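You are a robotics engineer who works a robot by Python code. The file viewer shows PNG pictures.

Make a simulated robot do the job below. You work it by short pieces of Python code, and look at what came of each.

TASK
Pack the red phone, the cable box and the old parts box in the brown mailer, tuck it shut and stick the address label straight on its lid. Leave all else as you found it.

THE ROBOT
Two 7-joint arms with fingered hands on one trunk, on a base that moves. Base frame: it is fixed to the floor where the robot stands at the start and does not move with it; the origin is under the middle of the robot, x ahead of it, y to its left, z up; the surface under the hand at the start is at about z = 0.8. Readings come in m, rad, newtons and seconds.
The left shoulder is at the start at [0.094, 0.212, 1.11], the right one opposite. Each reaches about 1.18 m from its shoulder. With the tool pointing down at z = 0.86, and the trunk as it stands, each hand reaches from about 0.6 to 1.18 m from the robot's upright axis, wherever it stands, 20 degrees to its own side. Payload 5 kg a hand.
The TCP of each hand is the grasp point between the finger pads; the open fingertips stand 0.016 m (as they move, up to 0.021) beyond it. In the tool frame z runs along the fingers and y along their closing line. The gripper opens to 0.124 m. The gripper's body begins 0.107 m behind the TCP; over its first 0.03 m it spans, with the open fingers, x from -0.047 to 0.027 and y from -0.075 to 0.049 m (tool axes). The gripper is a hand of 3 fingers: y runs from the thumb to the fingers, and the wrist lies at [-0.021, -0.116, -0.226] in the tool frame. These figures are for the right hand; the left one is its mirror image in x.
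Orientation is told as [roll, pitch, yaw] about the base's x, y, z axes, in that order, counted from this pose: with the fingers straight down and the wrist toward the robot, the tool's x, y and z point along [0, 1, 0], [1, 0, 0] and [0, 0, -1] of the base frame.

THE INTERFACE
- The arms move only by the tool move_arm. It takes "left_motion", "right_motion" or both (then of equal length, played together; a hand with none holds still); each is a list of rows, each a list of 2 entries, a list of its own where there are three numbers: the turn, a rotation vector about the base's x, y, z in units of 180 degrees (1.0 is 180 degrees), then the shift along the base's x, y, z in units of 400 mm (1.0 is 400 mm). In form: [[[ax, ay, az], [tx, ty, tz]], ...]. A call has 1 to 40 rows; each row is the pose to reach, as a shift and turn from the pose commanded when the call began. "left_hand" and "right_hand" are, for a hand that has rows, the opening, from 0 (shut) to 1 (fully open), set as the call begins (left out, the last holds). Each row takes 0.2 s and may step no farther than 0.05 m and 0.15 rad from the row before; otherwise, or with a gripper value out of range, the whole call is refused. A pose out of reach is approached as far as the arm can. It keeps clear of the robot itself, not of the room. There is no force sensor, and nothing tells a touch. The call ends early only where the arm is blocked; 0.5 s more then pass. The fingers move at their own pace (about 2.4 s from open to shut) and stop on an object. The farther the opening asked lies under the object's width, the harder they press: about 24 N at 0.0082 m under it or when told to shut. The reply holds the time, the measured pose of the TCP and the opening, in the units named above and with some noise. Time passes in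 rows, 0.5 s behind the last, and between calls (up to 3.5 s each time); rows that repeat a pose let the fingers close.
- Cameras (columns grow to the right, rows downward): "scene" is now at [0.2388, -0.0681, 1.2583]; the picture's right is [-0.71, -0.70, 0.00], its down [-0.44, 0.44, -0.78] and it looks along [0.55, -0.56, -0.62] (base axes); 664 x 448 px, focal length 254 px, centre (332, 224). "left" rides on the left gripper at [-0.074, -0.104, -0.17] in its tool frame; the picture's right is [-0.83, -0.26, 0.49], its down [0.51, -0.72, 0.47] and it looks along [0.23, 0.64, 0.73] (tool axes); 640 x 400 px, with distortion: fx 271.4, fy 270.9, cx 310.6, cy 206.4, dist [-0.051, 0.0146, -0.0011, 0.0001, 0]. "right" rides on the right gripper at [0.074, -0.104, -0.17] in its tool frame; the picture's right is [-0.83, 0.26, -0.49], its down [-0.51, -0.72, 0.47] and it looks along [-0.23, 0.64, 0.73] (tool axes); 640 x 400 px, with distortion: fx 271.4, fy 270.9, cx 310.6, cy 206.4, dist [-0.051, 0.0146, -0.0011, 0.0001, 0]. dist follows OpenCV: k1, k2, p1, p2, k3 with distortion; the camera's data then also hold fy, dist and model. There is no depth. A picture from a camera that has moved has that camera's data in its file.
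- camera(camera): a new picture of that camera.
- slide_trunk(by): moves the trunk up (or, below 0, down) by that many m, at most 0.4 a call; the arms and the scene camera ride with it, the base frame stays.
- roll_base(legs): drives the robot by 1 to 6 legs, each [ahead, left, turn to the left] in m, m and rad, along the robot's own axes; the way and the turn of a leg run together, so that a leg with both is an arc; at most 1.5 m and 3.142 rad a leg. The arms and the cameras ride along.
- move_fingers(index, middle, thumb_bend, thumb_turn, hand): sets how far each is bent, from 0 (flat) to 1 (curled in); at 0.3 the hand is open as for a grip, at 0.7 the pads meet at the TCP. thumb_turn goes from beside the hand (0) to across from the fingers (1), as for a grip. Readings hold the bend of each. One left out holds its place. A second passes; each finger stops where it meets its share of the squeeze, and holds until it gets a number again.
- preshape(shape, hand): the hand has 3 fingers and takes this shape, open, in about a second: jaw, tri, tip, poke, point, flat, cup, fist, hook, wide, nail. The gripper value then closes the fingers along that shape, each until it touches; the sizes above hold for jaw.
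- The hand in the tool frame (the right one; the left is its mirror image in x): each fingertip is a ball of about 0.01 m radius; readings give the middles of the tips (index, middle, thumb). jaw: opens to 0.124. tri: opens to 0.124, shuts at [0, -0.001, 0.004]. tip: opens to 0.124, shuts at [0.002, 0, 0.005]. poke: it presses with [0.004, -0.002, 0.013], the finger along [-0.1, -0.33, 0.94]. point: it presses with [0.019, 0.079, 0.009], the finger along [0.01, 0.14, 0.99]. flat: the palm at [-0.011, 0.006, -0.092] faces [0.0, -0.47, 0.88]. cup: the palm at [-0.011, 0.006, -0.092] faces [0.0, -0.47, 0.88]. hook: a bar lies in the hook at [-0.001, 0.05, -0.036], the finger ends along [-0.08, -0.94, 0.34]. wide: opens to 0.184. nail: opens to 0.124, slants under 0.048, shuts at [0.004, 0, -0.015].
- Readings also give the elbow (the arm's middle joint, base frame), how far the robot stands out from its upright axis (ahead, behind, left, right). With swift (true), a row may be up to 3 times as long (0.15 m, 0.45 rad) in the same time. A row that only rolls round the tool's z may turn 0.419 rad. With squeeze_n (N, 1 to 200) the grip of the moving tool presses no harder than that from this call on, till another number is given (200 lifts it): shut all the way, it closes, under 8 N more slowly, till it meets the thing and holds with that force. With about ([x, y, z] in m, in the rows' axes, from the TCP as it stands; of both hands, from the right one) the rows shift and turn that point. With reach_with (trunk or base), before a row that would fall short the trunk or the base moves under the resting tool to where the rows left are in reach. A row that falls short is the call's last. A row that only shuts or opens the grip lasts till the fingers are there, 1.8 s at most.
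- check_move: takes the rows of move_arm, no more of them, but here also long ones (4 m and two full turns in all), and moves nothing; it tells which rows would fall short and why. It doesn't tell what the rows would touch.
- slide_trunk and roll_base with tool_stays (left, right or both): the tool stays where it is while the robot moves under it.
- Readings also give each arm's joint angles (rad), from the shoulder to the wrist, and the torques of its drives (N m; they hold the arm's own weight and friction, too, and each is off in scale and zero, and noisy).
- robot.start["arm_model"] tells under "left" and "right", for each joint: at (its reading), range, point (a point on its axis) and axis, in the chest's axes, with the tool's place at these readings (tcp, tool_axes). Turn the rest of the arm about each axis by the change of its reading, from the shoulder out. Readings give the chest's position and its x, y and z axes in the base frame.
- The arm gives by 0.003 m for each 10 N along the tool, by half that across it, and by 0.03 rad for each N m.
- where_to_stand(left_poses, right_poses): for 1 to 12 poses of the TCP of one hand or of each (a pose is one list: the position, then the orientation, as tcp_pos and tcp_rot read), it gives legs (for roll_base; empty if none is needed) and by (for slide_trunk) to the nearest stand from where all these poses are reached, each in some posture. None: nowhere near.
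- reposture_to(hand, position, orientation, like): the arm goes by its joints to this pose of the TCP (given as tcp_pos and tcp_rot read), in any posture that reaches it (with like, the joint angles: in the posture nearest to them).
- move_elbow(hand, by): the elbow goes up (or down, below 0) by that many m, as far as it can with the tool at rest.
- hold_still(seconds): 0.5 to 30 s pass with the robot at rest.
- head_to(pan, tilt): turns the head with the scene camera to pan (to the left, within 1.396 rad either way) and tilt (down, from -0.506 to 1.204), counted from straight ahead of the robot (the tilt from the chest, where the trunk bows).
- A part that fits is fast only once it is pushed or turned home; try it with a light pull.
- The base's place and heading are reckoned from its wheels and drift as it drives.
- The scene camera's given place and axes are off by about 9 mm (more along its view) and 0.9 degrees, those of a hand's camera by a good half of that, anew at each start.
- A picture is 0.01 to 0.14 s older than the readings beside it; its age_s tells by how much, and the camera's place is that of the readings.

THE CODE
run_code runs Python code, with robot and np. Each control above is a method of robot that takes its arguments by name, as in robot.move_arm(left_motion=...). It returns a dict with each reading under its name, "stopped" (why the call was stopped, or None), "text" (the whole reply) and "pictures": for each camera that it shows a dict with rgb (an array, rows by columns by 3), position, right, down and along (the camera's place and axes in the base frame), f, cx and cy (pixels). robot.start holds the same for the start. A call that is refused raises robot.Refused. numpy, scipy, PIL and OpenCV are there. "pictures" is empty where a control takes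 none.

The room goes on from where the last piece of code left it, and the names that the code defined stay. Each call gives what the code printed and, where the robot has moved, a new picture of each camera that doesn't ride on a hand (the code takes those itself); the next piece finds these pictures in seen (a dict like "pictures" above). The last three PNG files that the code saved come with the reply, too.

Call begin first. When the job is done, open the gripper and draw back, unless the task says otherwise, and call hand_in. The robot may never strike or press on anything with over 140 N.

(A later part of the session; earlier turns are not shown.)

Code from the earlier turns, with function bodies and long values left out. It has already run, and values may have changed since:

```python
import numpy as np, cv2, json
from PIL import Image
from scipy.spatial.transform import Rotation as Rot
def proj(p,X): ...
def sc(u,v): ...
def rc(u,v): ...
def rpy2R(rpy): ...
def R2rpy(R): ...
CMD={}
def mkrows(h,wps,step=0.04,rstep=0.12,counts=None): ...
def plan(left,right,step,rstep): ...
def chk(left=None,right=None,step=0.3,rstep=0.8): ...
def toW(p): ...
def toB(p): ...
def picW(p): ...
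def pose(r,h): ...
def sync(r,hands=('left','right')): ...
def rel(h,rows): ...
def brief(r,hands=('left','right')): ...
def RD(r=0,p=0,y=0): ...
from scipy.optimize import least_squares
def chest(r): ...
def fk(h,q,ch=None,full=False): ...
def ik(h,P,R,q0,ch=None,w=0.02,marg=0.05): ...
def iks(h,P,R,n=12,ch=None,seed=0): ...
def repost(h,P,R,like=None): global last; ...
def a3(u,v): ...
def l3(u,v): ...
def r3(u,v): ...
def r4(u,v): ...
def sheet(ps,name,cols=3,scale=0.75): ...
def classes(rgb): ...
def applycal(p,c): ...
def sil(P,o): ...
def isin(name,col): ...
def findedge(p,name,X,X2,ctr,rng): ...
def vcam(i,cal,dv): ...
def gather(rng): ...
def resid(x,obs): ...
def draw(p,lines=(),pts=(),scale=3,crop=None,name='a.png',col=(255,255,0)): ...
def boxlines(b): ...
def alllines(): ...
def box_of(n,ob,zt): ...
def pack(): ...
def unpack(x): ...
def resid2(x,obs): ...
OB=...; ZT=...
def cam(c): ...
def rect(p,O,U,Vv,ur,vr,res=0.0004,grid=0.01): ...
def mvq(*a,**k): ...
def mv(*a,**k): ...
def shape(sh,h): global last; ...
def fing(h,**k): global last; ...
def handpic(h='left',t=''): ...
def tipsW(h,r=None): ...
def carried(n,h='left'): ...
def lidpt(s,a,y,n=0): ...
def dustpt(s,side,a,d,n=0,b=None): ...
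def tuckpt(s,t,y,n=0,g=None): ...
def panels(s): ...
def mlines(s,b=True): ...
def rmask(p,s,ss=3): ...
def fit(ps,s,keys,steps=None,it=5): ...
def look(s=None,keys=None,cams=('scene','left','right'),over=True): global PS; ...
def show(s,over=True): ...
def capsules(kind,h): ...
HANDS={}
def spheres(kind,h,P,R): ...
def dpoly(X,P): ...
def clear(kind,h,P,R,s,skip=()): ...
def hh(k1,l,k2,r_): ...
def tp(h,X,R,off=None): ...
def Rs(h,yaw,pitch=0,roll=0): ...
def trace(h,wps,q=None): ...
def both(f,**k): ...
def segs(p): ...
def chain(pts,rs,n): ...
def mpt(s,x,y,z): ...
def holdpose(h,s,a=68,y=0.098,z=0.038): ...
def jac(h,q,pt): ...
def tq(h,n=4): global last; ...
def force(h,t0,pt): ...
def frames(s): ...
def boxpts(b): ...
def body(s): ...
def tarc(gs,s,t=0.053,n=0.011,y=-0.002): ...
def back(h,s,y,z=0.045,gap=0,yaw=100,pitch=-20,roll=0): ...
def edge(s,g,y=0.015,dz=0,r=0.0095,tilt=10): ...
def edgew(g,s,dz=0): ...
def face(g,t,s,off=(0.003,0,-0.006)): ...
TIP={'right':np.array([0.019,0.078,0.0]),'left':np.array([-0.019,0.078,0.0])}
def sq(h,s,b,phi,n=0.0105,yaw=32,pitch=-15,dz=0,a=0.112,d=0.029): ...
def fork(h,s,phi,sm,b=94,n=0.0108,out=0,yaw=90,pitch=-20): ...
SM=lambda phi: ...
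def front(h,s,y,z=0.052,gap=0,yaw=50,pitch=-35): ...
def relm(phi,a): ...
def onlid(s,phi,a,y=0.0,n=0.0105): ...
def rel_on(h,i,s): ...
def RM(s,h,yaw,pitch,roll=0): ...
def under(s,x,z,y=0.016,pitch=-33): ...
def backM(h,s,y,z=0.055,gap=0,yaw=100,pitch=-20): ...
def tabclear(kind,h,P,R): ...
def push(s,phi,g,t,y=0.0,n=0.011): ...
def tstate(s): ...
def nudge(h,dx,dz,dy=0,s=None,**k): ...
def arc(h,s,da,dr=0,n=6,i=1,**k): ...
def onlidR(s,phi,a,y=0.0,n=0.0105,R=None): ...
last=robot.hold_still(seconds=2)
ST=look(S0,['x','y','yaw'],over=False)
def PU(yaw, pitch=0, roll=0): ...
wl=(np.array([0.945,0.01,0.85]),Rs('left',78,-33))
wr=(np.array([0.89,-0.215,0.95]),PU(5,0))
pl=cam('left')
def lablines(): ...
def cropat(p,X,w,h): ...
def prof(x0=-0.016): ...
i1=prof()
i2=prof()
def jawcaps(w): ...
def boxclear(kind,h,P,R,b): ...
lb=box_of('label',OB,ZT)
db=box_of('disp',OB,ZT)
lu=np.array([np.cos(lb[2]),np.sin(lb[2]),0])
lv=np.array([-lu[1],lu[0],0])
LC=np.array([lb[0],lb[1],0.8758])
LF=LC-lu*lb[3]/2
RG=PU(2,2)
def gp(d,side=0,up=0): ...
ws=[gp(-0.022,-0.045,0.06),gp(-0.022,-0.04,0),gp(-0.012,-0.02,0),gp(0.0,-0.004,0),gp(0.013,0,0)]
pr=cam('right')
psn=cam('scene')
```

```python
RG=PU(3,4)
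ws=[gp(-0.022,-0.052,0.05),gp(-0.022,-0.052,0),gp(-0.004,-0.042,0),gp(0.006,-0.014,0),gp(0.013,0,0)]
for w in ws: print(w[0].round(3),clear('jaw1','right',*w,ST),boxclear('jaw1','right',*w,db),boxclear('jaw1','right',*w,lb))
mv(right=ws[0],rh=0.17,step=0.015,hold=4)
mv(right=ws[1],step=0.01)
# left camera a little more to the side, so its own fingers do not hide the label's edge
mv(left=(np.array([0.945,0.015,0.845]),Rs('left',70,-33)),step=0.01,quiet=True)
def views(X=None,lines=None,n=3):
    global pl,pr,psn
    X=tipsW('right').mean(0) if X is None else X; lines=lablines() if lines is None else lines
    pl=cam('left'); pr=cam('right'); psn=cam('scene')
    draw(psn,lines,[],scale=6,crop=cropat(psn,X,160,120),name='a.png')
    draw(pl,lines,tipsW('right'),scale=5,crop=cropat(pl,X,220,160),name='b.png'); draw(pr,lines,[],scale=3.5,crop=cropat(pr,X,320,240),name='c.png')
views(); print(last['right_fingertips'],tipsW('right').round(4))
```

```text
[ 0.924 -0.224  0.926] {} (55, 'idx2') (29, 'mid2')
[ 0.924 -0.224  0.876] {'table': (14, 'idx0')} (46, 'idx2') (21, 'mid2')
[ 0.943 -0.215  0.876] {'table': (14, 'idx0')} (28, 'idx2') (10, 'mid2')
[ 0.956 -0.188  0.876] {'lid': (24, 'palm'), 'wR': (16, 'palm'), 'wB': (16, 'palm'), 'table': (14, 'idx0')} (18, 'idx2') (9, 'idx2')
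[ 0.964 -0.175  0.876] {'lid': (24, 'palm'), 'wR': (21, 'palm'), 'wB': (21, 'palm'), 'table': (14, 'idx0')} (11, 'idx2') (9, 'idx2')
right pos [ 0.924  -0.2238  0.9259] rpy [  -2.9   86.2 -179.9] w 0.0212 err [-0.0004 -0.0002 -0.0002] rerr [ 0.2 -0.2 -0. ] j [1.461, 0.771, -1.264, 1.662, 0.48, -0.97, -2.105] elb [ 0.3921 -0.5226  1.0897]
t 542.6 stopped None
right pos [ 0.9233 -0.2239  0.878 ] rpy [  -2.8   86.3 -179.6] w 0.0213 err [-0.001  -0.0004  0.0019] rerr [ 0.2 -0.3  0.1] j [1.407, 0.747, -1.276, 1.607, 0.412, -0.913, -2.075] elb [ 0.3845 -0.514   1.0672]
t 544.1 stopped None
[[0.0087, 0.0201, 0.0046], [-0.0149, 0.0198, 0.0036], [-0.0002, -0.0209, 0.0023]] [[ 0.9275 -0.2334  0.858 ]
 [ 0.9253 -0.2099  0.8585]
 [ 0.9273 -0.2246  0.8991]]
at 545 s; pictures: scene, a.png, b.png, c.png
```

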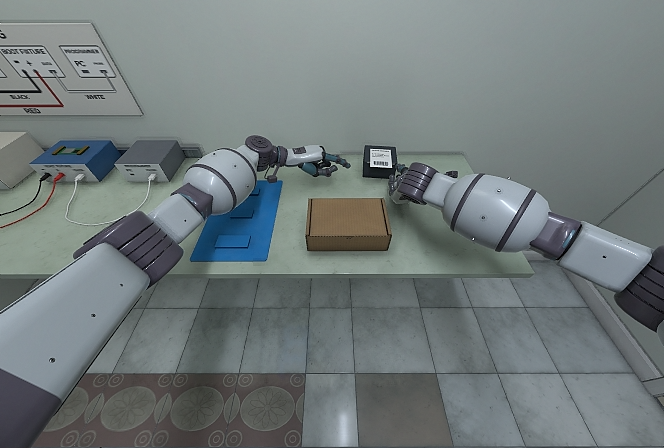

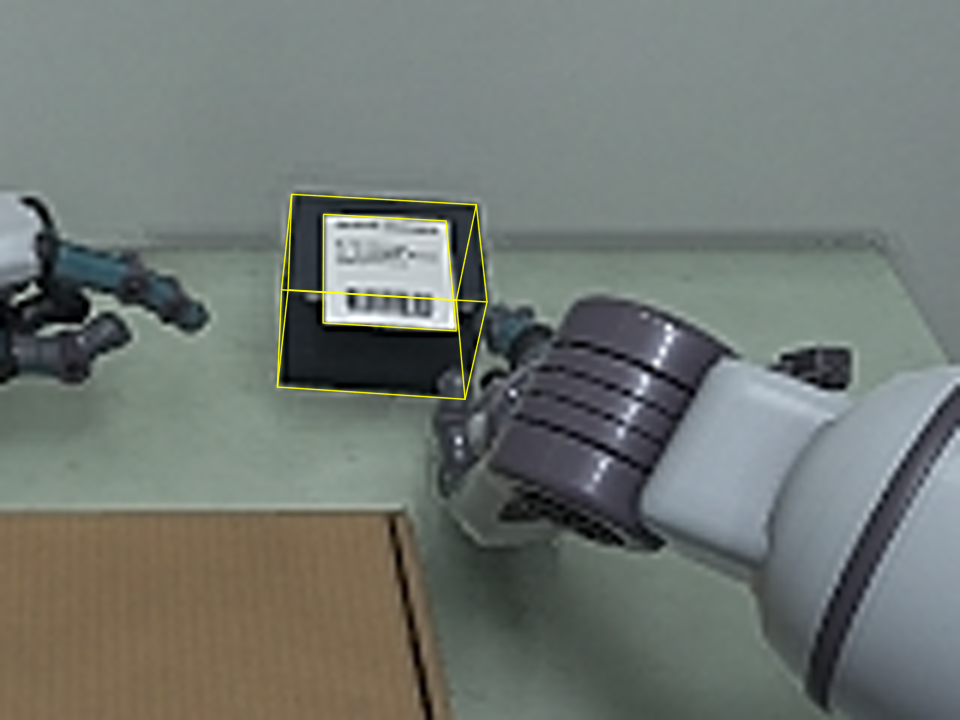

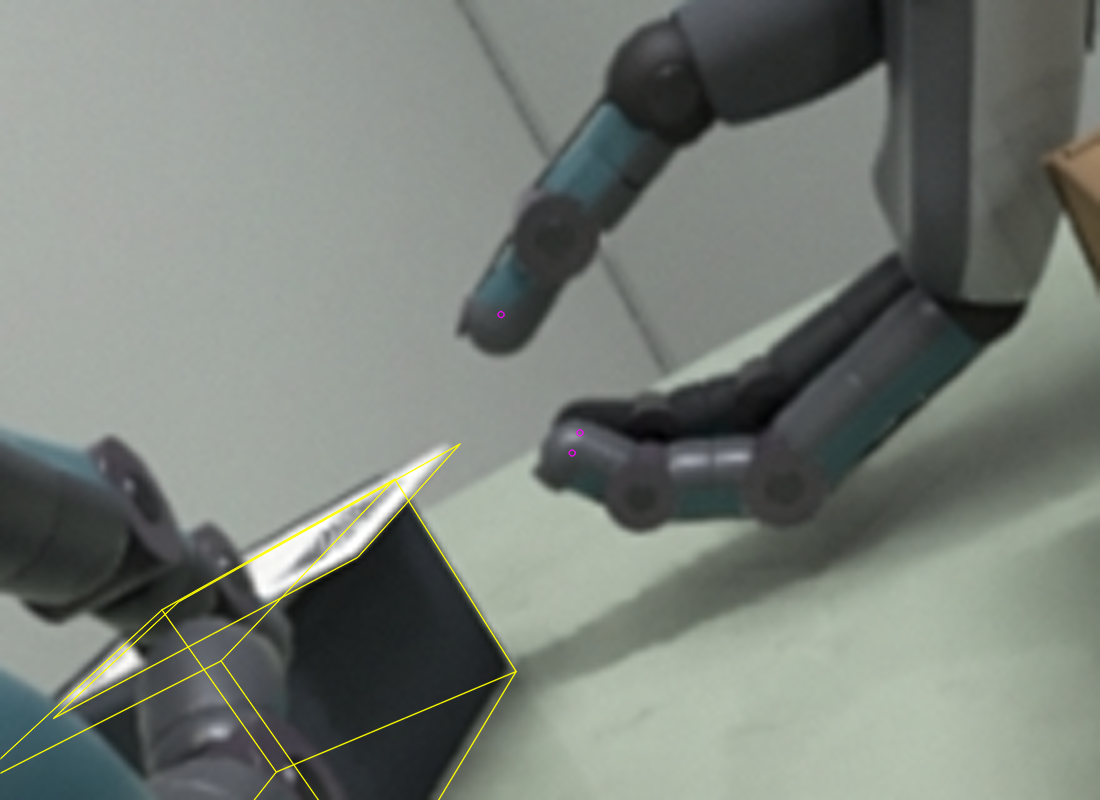

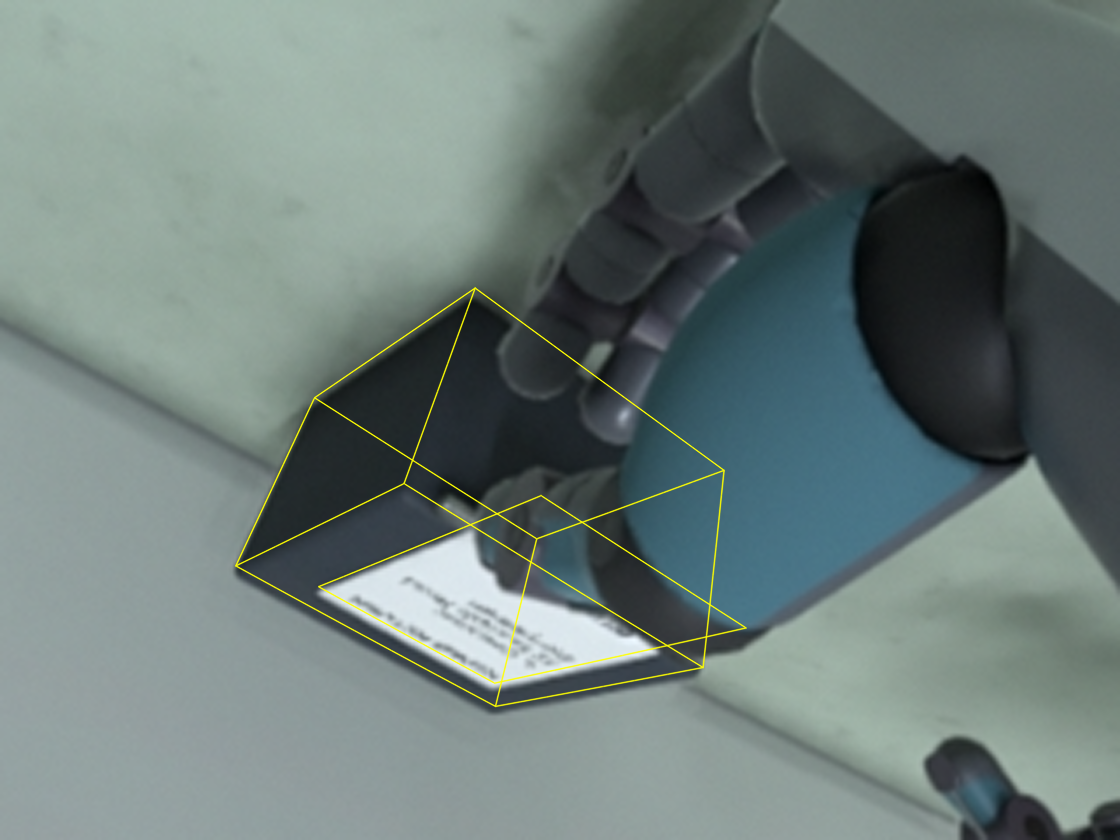

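```python
mv(right=ws[2:],step=0.006)
views(); print(last['right_fingertips'],tipsW('right').round(4))
```

```text
right pos [ 0.9645 -0.1765  0.8758] rpy [  -2.7   86.2 -179.6] w 0.0213 err [ 0.0004 -0.0015 -0.0003] rerr [ 0.2 -0.2  0.1] j [1.449, 0.621, -1.281, 1.477, 0.419, -0.92, -2.098] elb [ 0.4228 -0.4636  1.0597]
t 547.8 stopped None
[[0.0087, 0.0201, 0.0046], [-0.0149, 0.0198, 0.0036], [-0.0002, -0.0209, 0.0023]] [[ 0.9682 -0.185   0.8554]
 [ 0.966  -0.1615  0.8559]
 [ 0.9682 -0.1762  0.8965]]
at 548 s; pictures: scene, a.png, b.png, c.png
```

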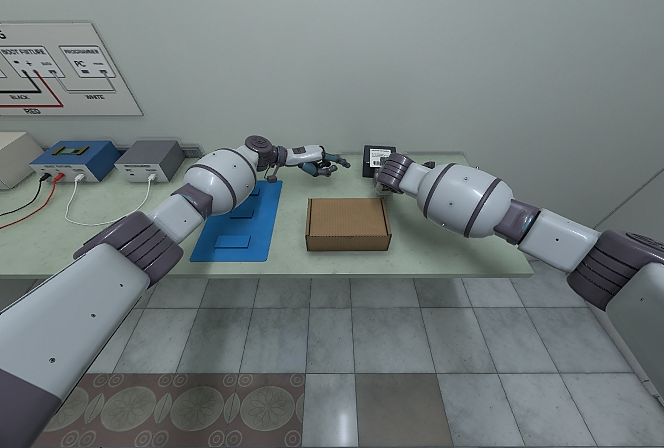

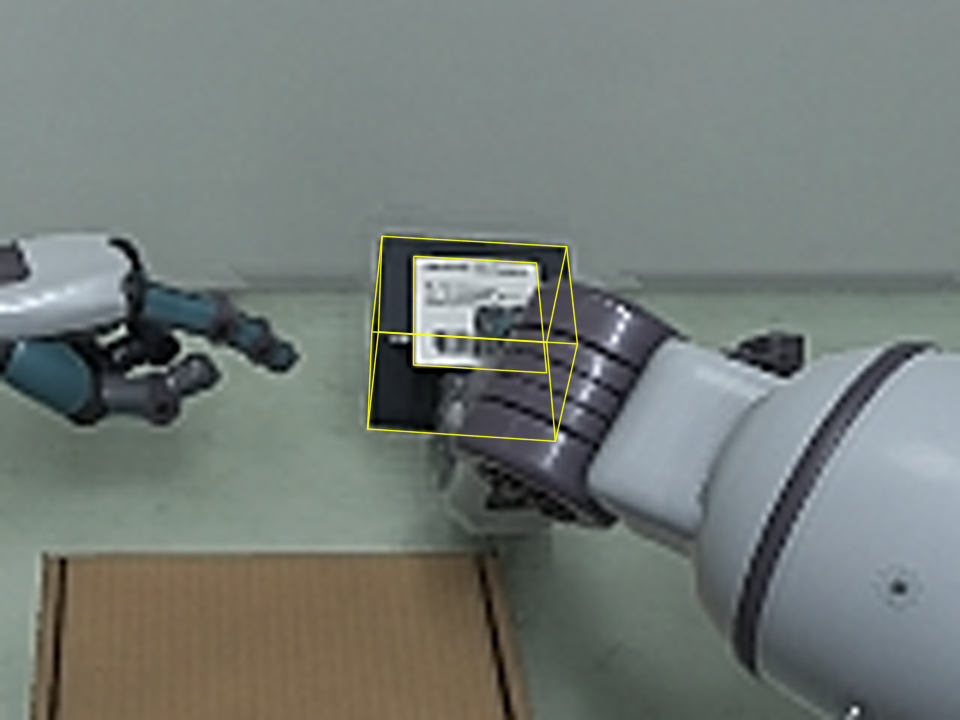

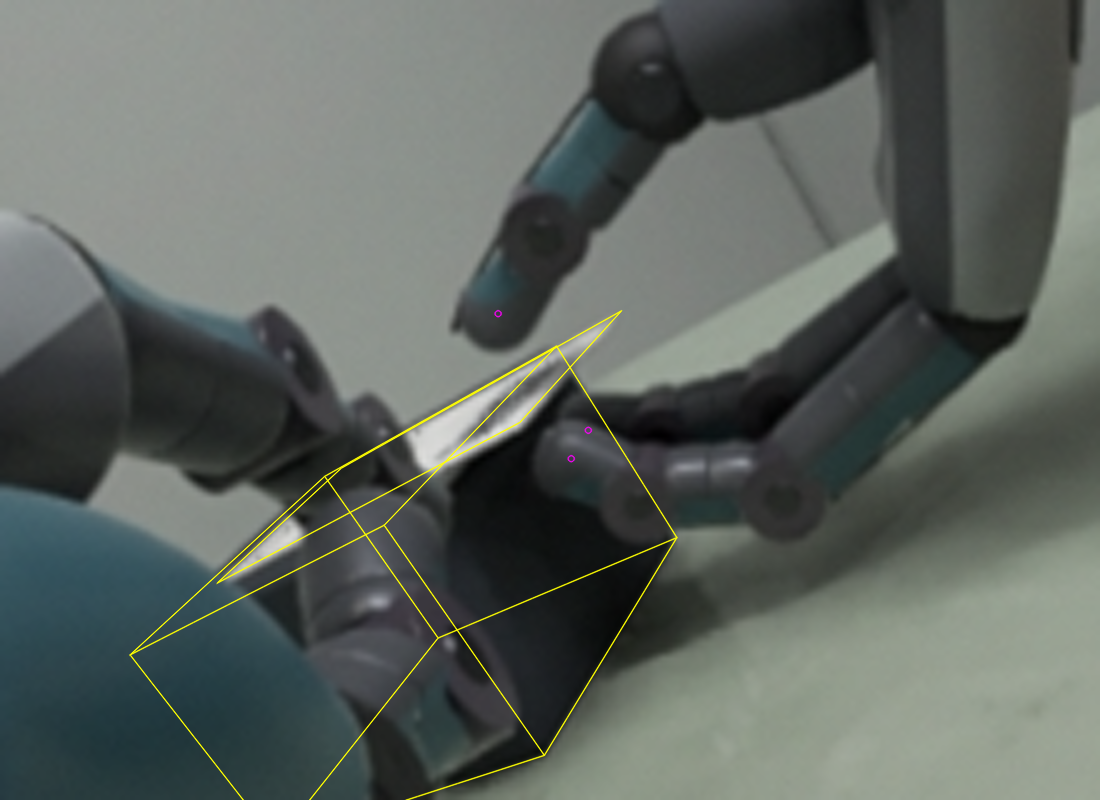

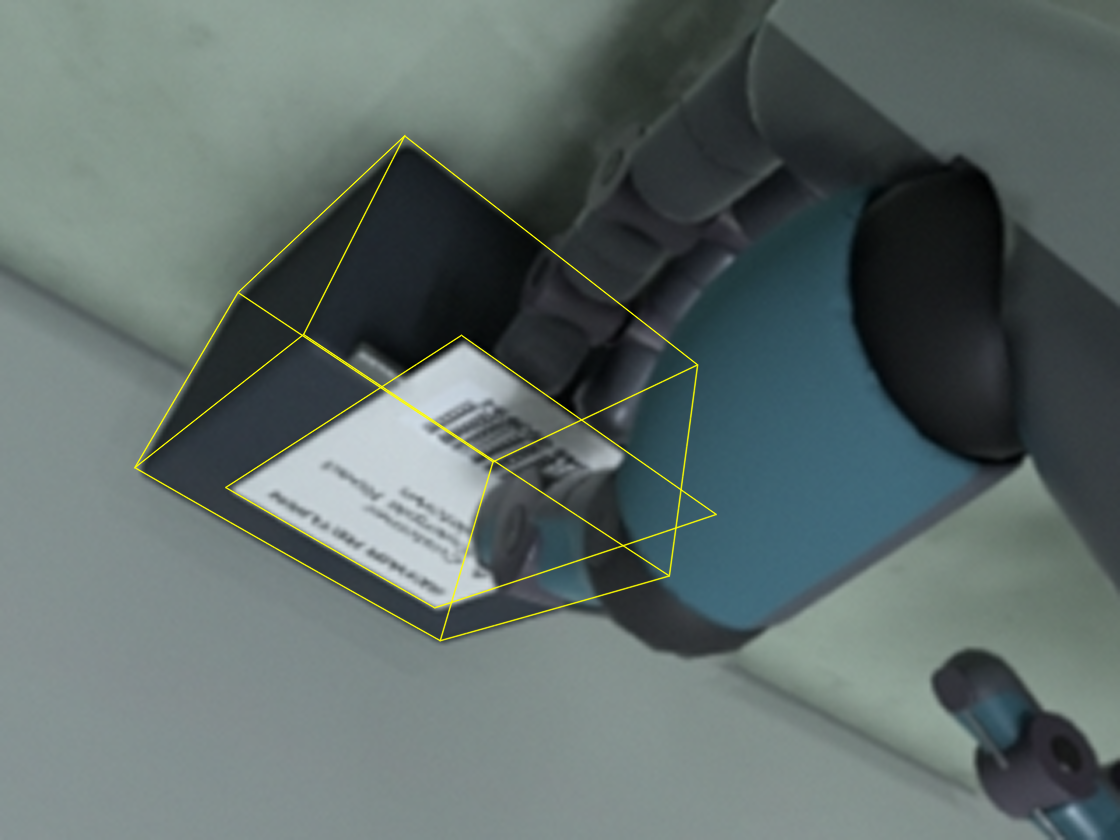

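```python
mv(right=gp(0.0145,0.001,0.0),quiet=True)
mv(right=CMD['right'],rh=0.0,hold=8,squeeze_n=10)
views(); print(last['right_fingertips'],tipsW('right').round(4))
```

```text
right pos [ 0.9653 -0.1747  0.876 ] rpy [  -2.8   86.2 -179.7] w 0.0002 err [-0.0004 -0.0005 -0.0001] rerr [ 0.2 -0.2  0.1] j [1.45, 0.618, -1.281, 1.471, 0.419, -0.918, -2.1] elb [ 0.4222 -0.4639  1.0628]
t 551.1 stopped None
[[0.0083, 0.008, 0.0046], [-0.016, 0.0084, 0.0037], [0.0003, -0.0079, 0.0028]] [[ 0.9698 -0.1827  0.8677]
 [ 0.9675 -0.1585  0.8674]
 [ 0.9686 -0.1748  0.8837]]
at 551 s; pictures: scene, a.png, b.png, c.png
```

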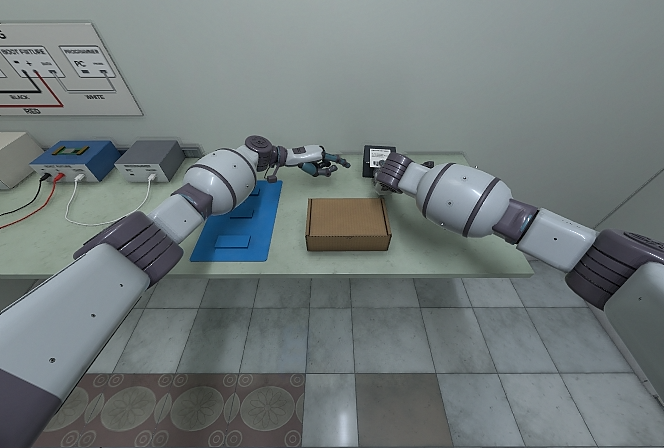

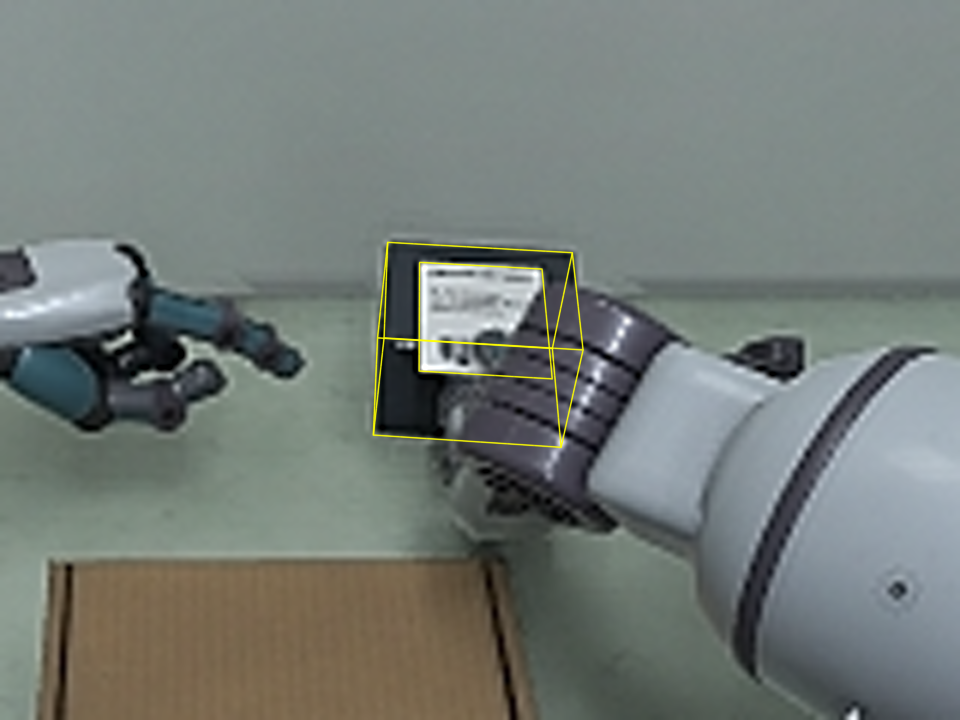

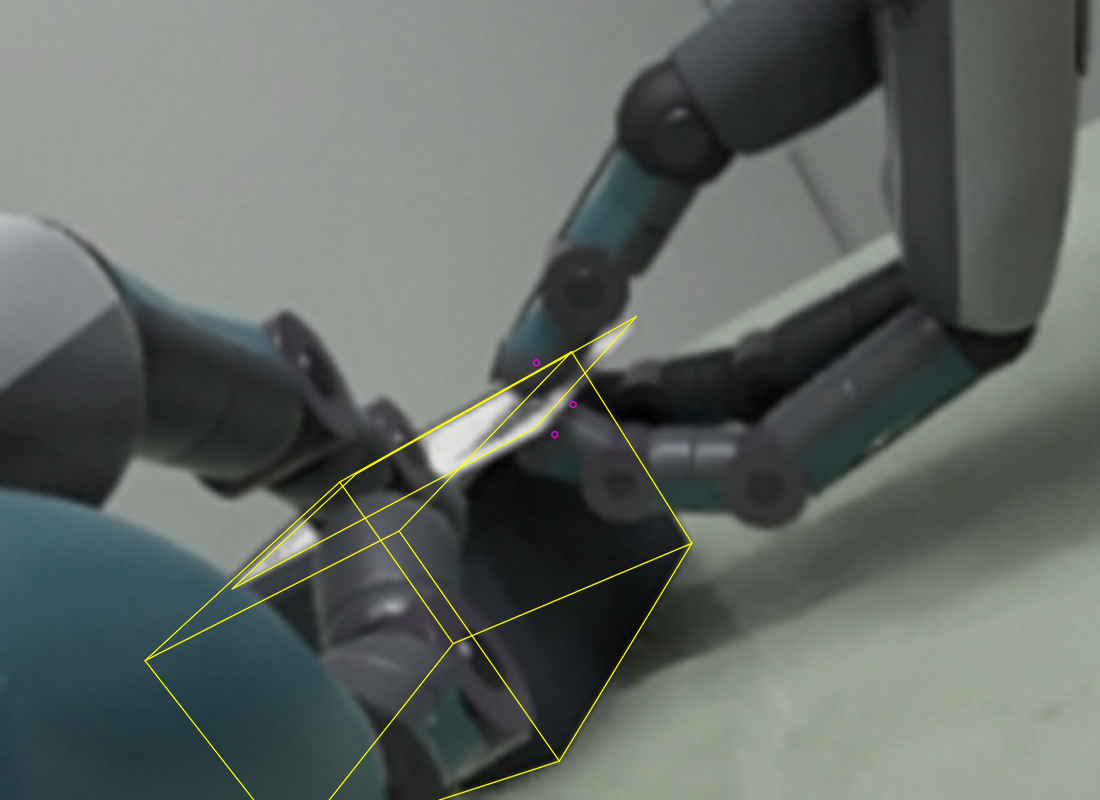

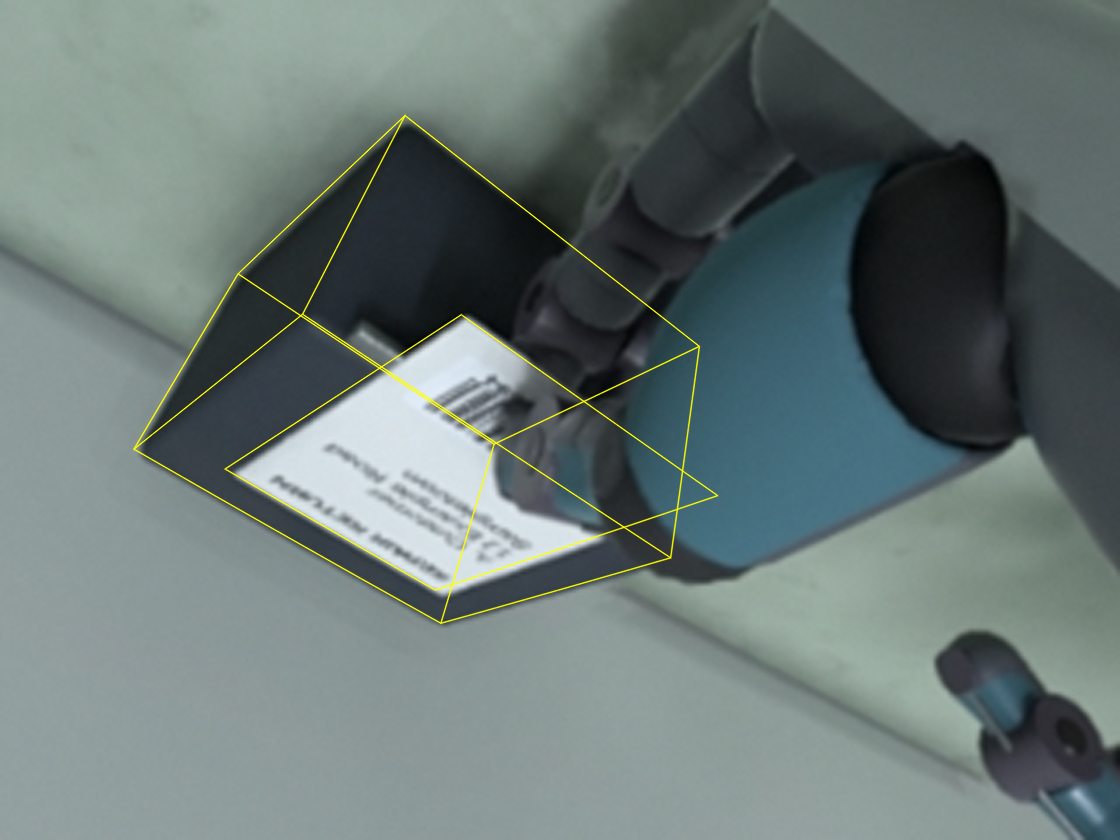

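```python
P0,R0=CMD['right']
mv(right=(P0+np.array([0,0,0.012])-lu*0.005,R0),step=0.002)
views(); print(last['right_fingertips'])
```

```text
right pos [ 0.96   -0.1747  0.8884] rpy [  -3.    86.3 -179.9] w 0.0002 err [-0.0007 -0.001   0.0003] rerr [ 0.2 -0.3  0.1] j [1.457, 0.63, -1.278, 1.503, 0.429, -0.941, -2.1] elb [ 0.4211 -0.4665  1.066 ]
t 553.0 stopped None
[[0.0083, 0.008, 0.0046], [-0.016, 0.0084, 0.0037], [0.0003, -0.0079, 0.0028]]
at 553 s; pictures: scene, a.png, b.png, c.png
```

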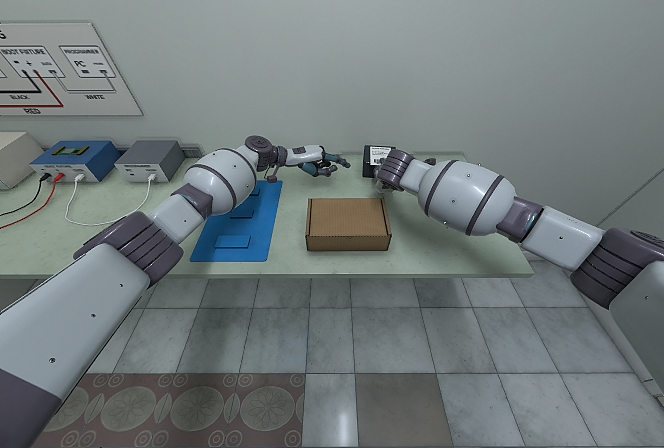

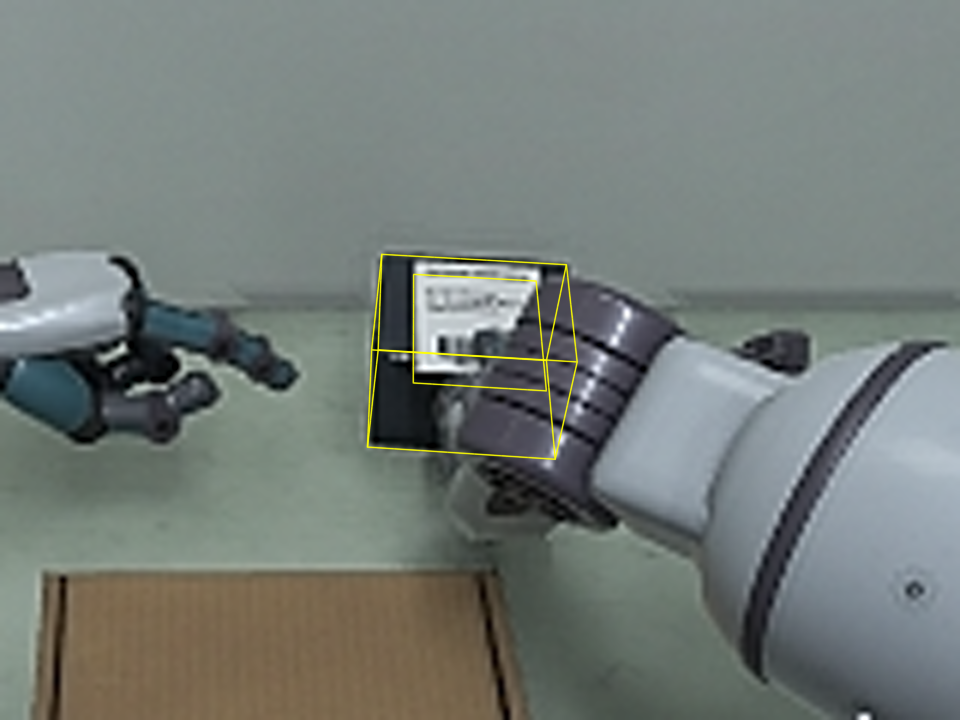

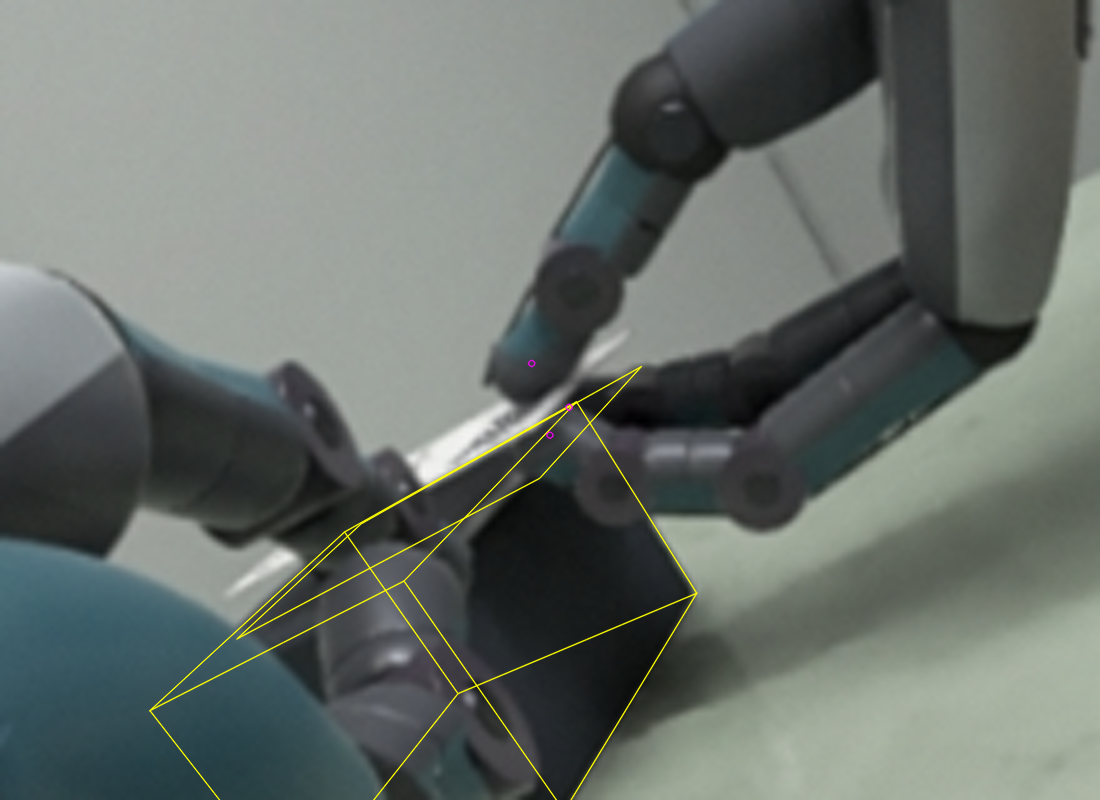

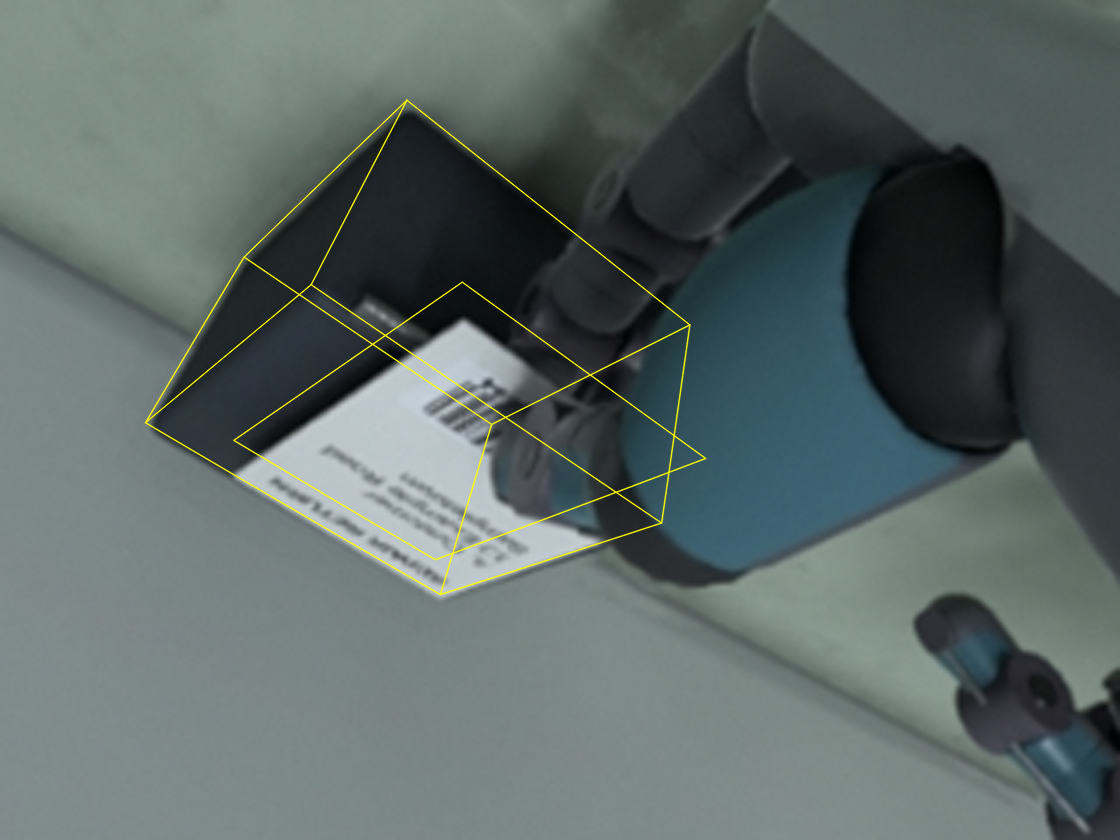

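```python
LW,LH=0.1167,0.0772
Rl=np.array([lu,lv,[0,0,1.]]).T
GT=R0.T@(LC-P0); GR=R0.T@Rl      # label pose in the tool frame
def labpose(P,R): return P+R@GT, R@GR
def labcorn(C,Rl_): return np.array([C+Rl_@np.array([a*LW/2,b*LH/2,0]) for a,b in((-1,-1),(1,-1),(1,1),(-1,1),(-1,-1))])
def tool4(C,Rl_): R=Rl_@GR.T; return (C-R@GT,R)
def RLab(yaw,tilt): return Rot.from_euler('ZY',[yaw,tilt],degrees=True).as_matrix()
wr=[(P0+np.array([-0.005,0,0.06]),R0),(P0+np.array([-0.03,0,0.11]),R0)]
wl=[(np.array([0.93,0.06,0.93]),Rs('left',72,-28)),(np.array([0.80,0.17,0.93]),Rs('left',75,-25))]
for a,b in zip(wl,wr): print(hh('point',a,'jaw0',b),clear('point','left',*a,ST),clear('jaw0','right',*b,ST))
mv(left=wl,right=wr,step=0.015)
w2=tool4(np.array([0.7235,-0.0465,0.955]),RLab(0.6,10)); print(w2[0].round(3),clear('jaw0','right',*w2,ST)); trace('right',[w2])
mv(right=w2,step=0.02)
views(labpose(*pose(last,'right'))[0],[labcorn(*labpose(*pose(last,'right')))]+boxlines(body(ST))[1:2])
```

```text
(136, 'idx2', 'mid2') {} {}
(230, 'idx2', 'palm') {} {}
left pos [0.7999 0.1694 0.9286] rpy [ -0.1 -25.  -74.9] w 0.0004 err [-0.0001 -0.0006 -0.0014] rerr [0.  0.1 0. ] j [1.415, 0.827, -1.038, 1.414, 2.122, -0.946, -1.155] elb [0.3606 0.5433 1.0916]
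right pos [ 0.9355 -0.1747  0.9855] rpy [  -3.2   86.3 -180. ] w 0.0005 err [-0.0002 -0.0005 -0.0006] rerr [ 0.2 -0.3  0.2] j [1.538, 0.698, -1.243, 1.674, 0.524, -1.091, -2.119] elb [ 0.4218 -0.4944  1.1051]
t 557.3 stopped None
[ 0.677 -0.049  0.964] {}
right [ 1.45  0.7  -1.32  2.24  0.52 -1.52 -1.86] marg 0.27 0.0 0.0
right pos [ 0.6764 -0.0491  0.9642] rpy [  -6.9   76.1 -177.9] w 0.0005 err [-0.0003 -0.0005  0.0007] rerr [ 0.2 -0.  -0. ] j [1.445, 0.696, -1.311, 2.241, 0.524, -1.517, -1.861] elb [ 0.4013 -0.4935  1.074 ]
t 561.0 stopped None
at 561 s; pictures: scene, a.png, b.png, c.png
```

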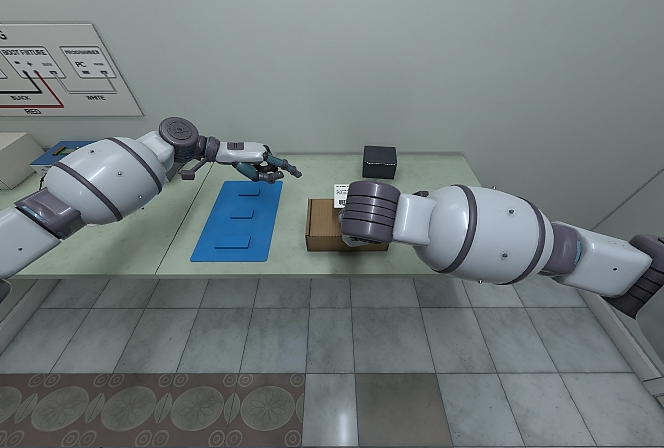

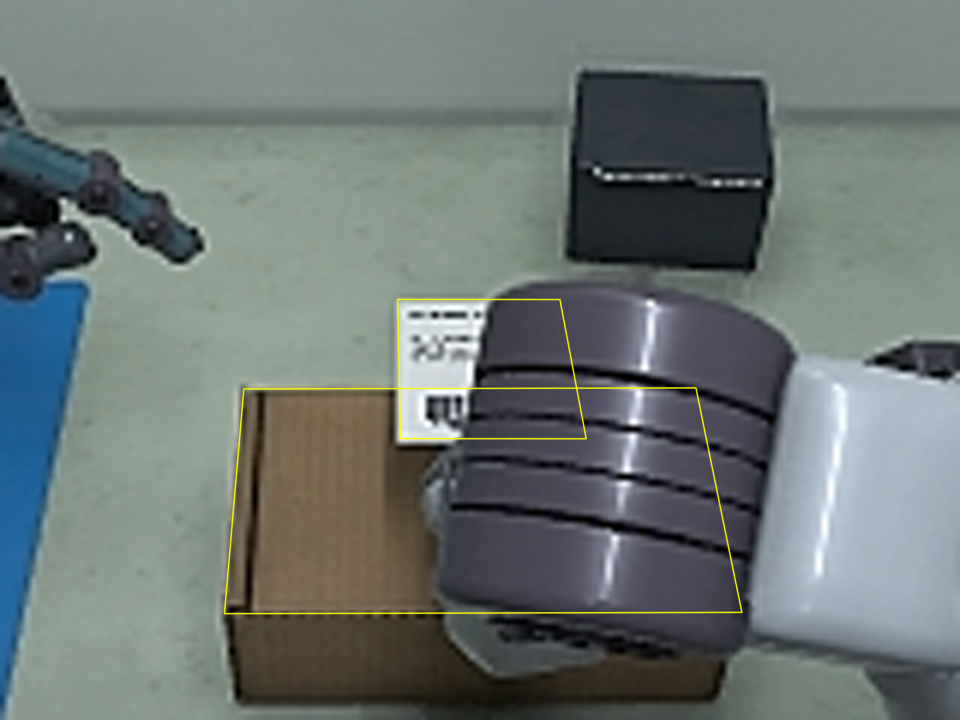

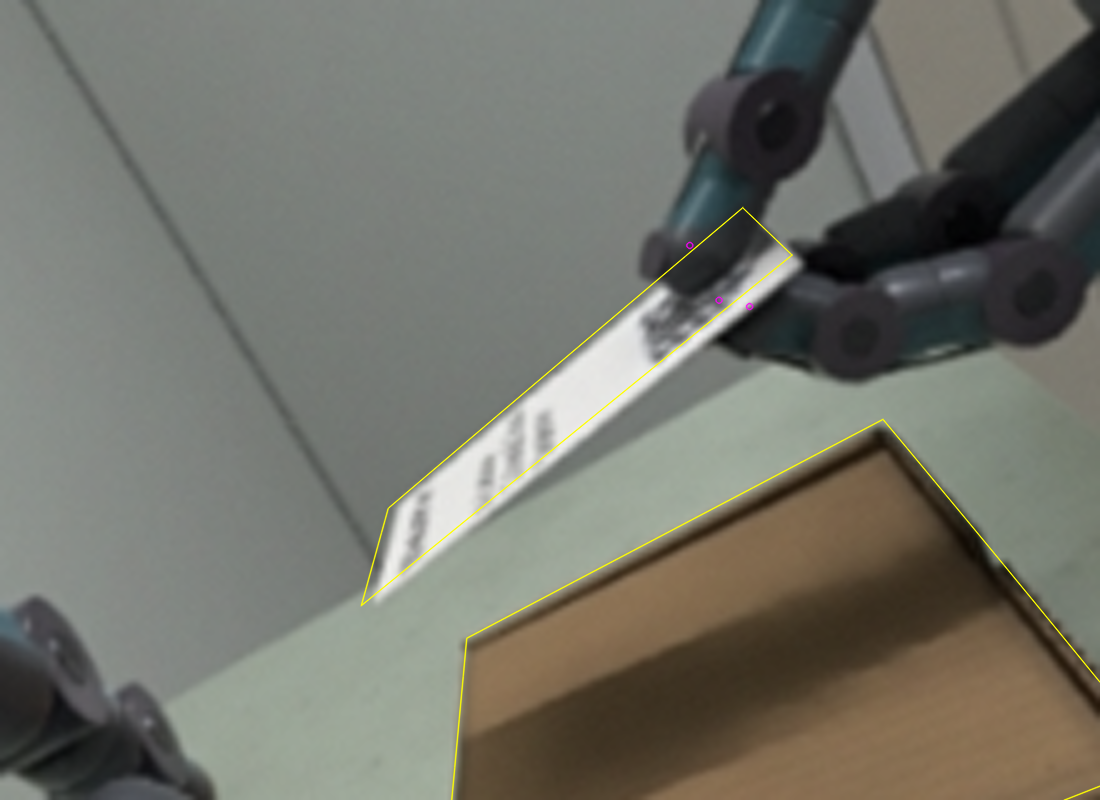

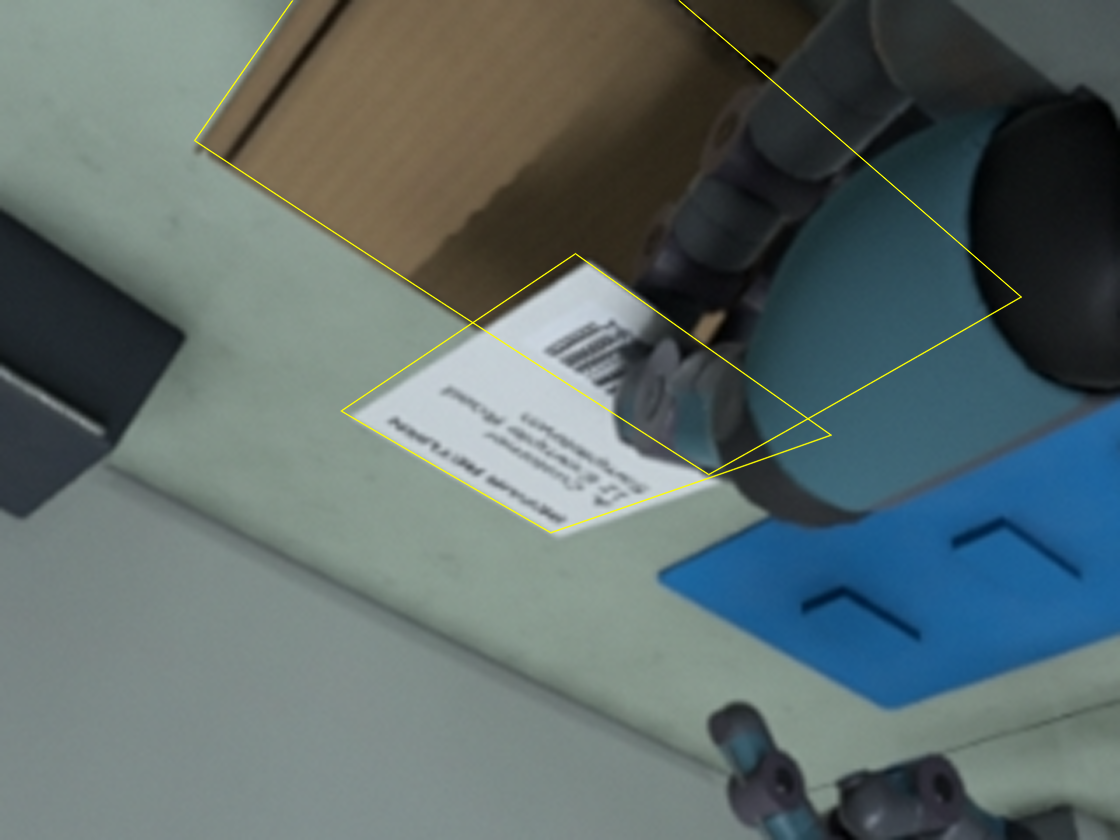

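```python
from scipy.ndimage import map_coordinates
def edgepts(p,Cn,edges,rng=6,thr=12):
    g=p['rgb'].astype(float)[...,2]; out=[]; cen=proj(p,Cn[:4].mean(0))[0]
    for e,(t0_,t1_) in edges:
        A,B=Cn[e],Cn[e+1]
        for t in np.linspace(t0_,t1_,10):
            u=proj(p,A+(B-A)*t)[0]; d=proj(p,A+(B-A)*(t+0.02))[0]-u; d/=np.linalg.norm(d); n=np.array([-d[1],d[0]])
            if n@(u-cen)<0: n=-n
            ss=np.arange(-rng,rng+0.01,0.25); X=u[None]+ss[:,None]*n-0.5
            v=np.mean([map_coordinates(g,[X[:,1]+k*d[1],X[:,0]+k*d[0]],order=1) for k in(-1,0,1)],0)
            dv=-(v[4:]-v[:-4]); i=dv.argmax()
            if dv[i]<thr: continue
            m=(np.abs(np.arange(len(dv))-i)<=4)&(dv>0); s_=(ss[2:-2][m]*dv[m]).sum()/dv[m].sum()
            out.append((e,t,u+s_*n,n))
    return out
def fitlab(obs,C,Rl_,free=range(6),size=False):
    global LW,LH
    free=list(free)
    def mk(x):
        z=np.zeros(6); z[free]=x[:len(free)]; return C+Rl_@z[:3],Rl_@Rot.from_rotvec(z[3:]).as_matrix()
    x=np.zeros(len(free))
    for it,rng in enumerate((5,3,2.5)):
        E_=[(p,edgepts(p,labcorn(*mk(x)),ed,rng)) for p,ed in obs]
        def f(x):
            Cn=labcorn(*mk(x)); r=[]
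            for p,pts in E_:
                for e,t,u,n in pts: r.append((proj(p,Cn[e]+(Cn[e+1]-Cn[e])*t)[0]-u)@n)
            return np.r_[r,x*20]
        s_=least_squares(f,x,loss='soft_l1',f_scale=0.4,x_scale=0.01); x=s_.x
    z=np.zeros(6); z[free]=x
    print('d mm',(z[:3]*1000).round(1),'deg',np.degrees(z[3:]).round(2),'rms',np.sqrt(np.mean(s_.fun**2)).round(2),len(s_.fun))
    return mk(x)
# edges: 0 right side (near->far), 1 far (right->left), 2 left side (far->near), 3 near (left->right)
res=[]
for k in range(4):
    pl=cam('left'); pr=cam('right'); psn=cam('scene')
    C_,R_=labpose(*CMD['right'])
    obs=[(pr,[(0,(0.05,0.95)),(1,(0.05,0.95)),(2,(0.05,0.45)),(3,(0.8,0.97))]),(pl,[(0,(0.35,0.95)),(1,(0.1,0.9)),(2,(0.05,0.95))]),(psn,[(1,(0.6,0.95)),(2,(0.05,0.95)),(3,(0.05,0.25))])]
    res.append(fitlab(obs,C_,R_))
    last=robot.hold_still(seconds=0.5)
Cm=np.mean([r[0] for r in res],0); Rm=Rot.from_matrix([r[1] for r in res]).mean().as_matrix()
print(Cm.round(4),Rot.from_matrix(Rm).as_euler('ZYX',degrees=True).round(2))
views(Cm,[labcorn(Cm,Rm)]+boxlines(body(ST))[1:2])
```

```text
d mm [ 0.1  3.3 -0.4] deg [-0.22 -0.43  0.51] rms 0.65 105
d mm [ 0.5  3.5 -0.3] deg [-0.14 -0.48  0.52] rms 0.69 105
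d mm [ 0.4  3.5 -0.2] deg [-0.17 -0.48  0.47] rms 0.68 105
d mm [ 0.4  3.5 -0.2] deg [-0.16 -0.49  0.54] rms 0.68 105
[ 0.7237 -0.0431  0.9547] [ 1.12  9.53 -0.09]
at 563 s; pictures: scene, a.png, b.png, c.png
```

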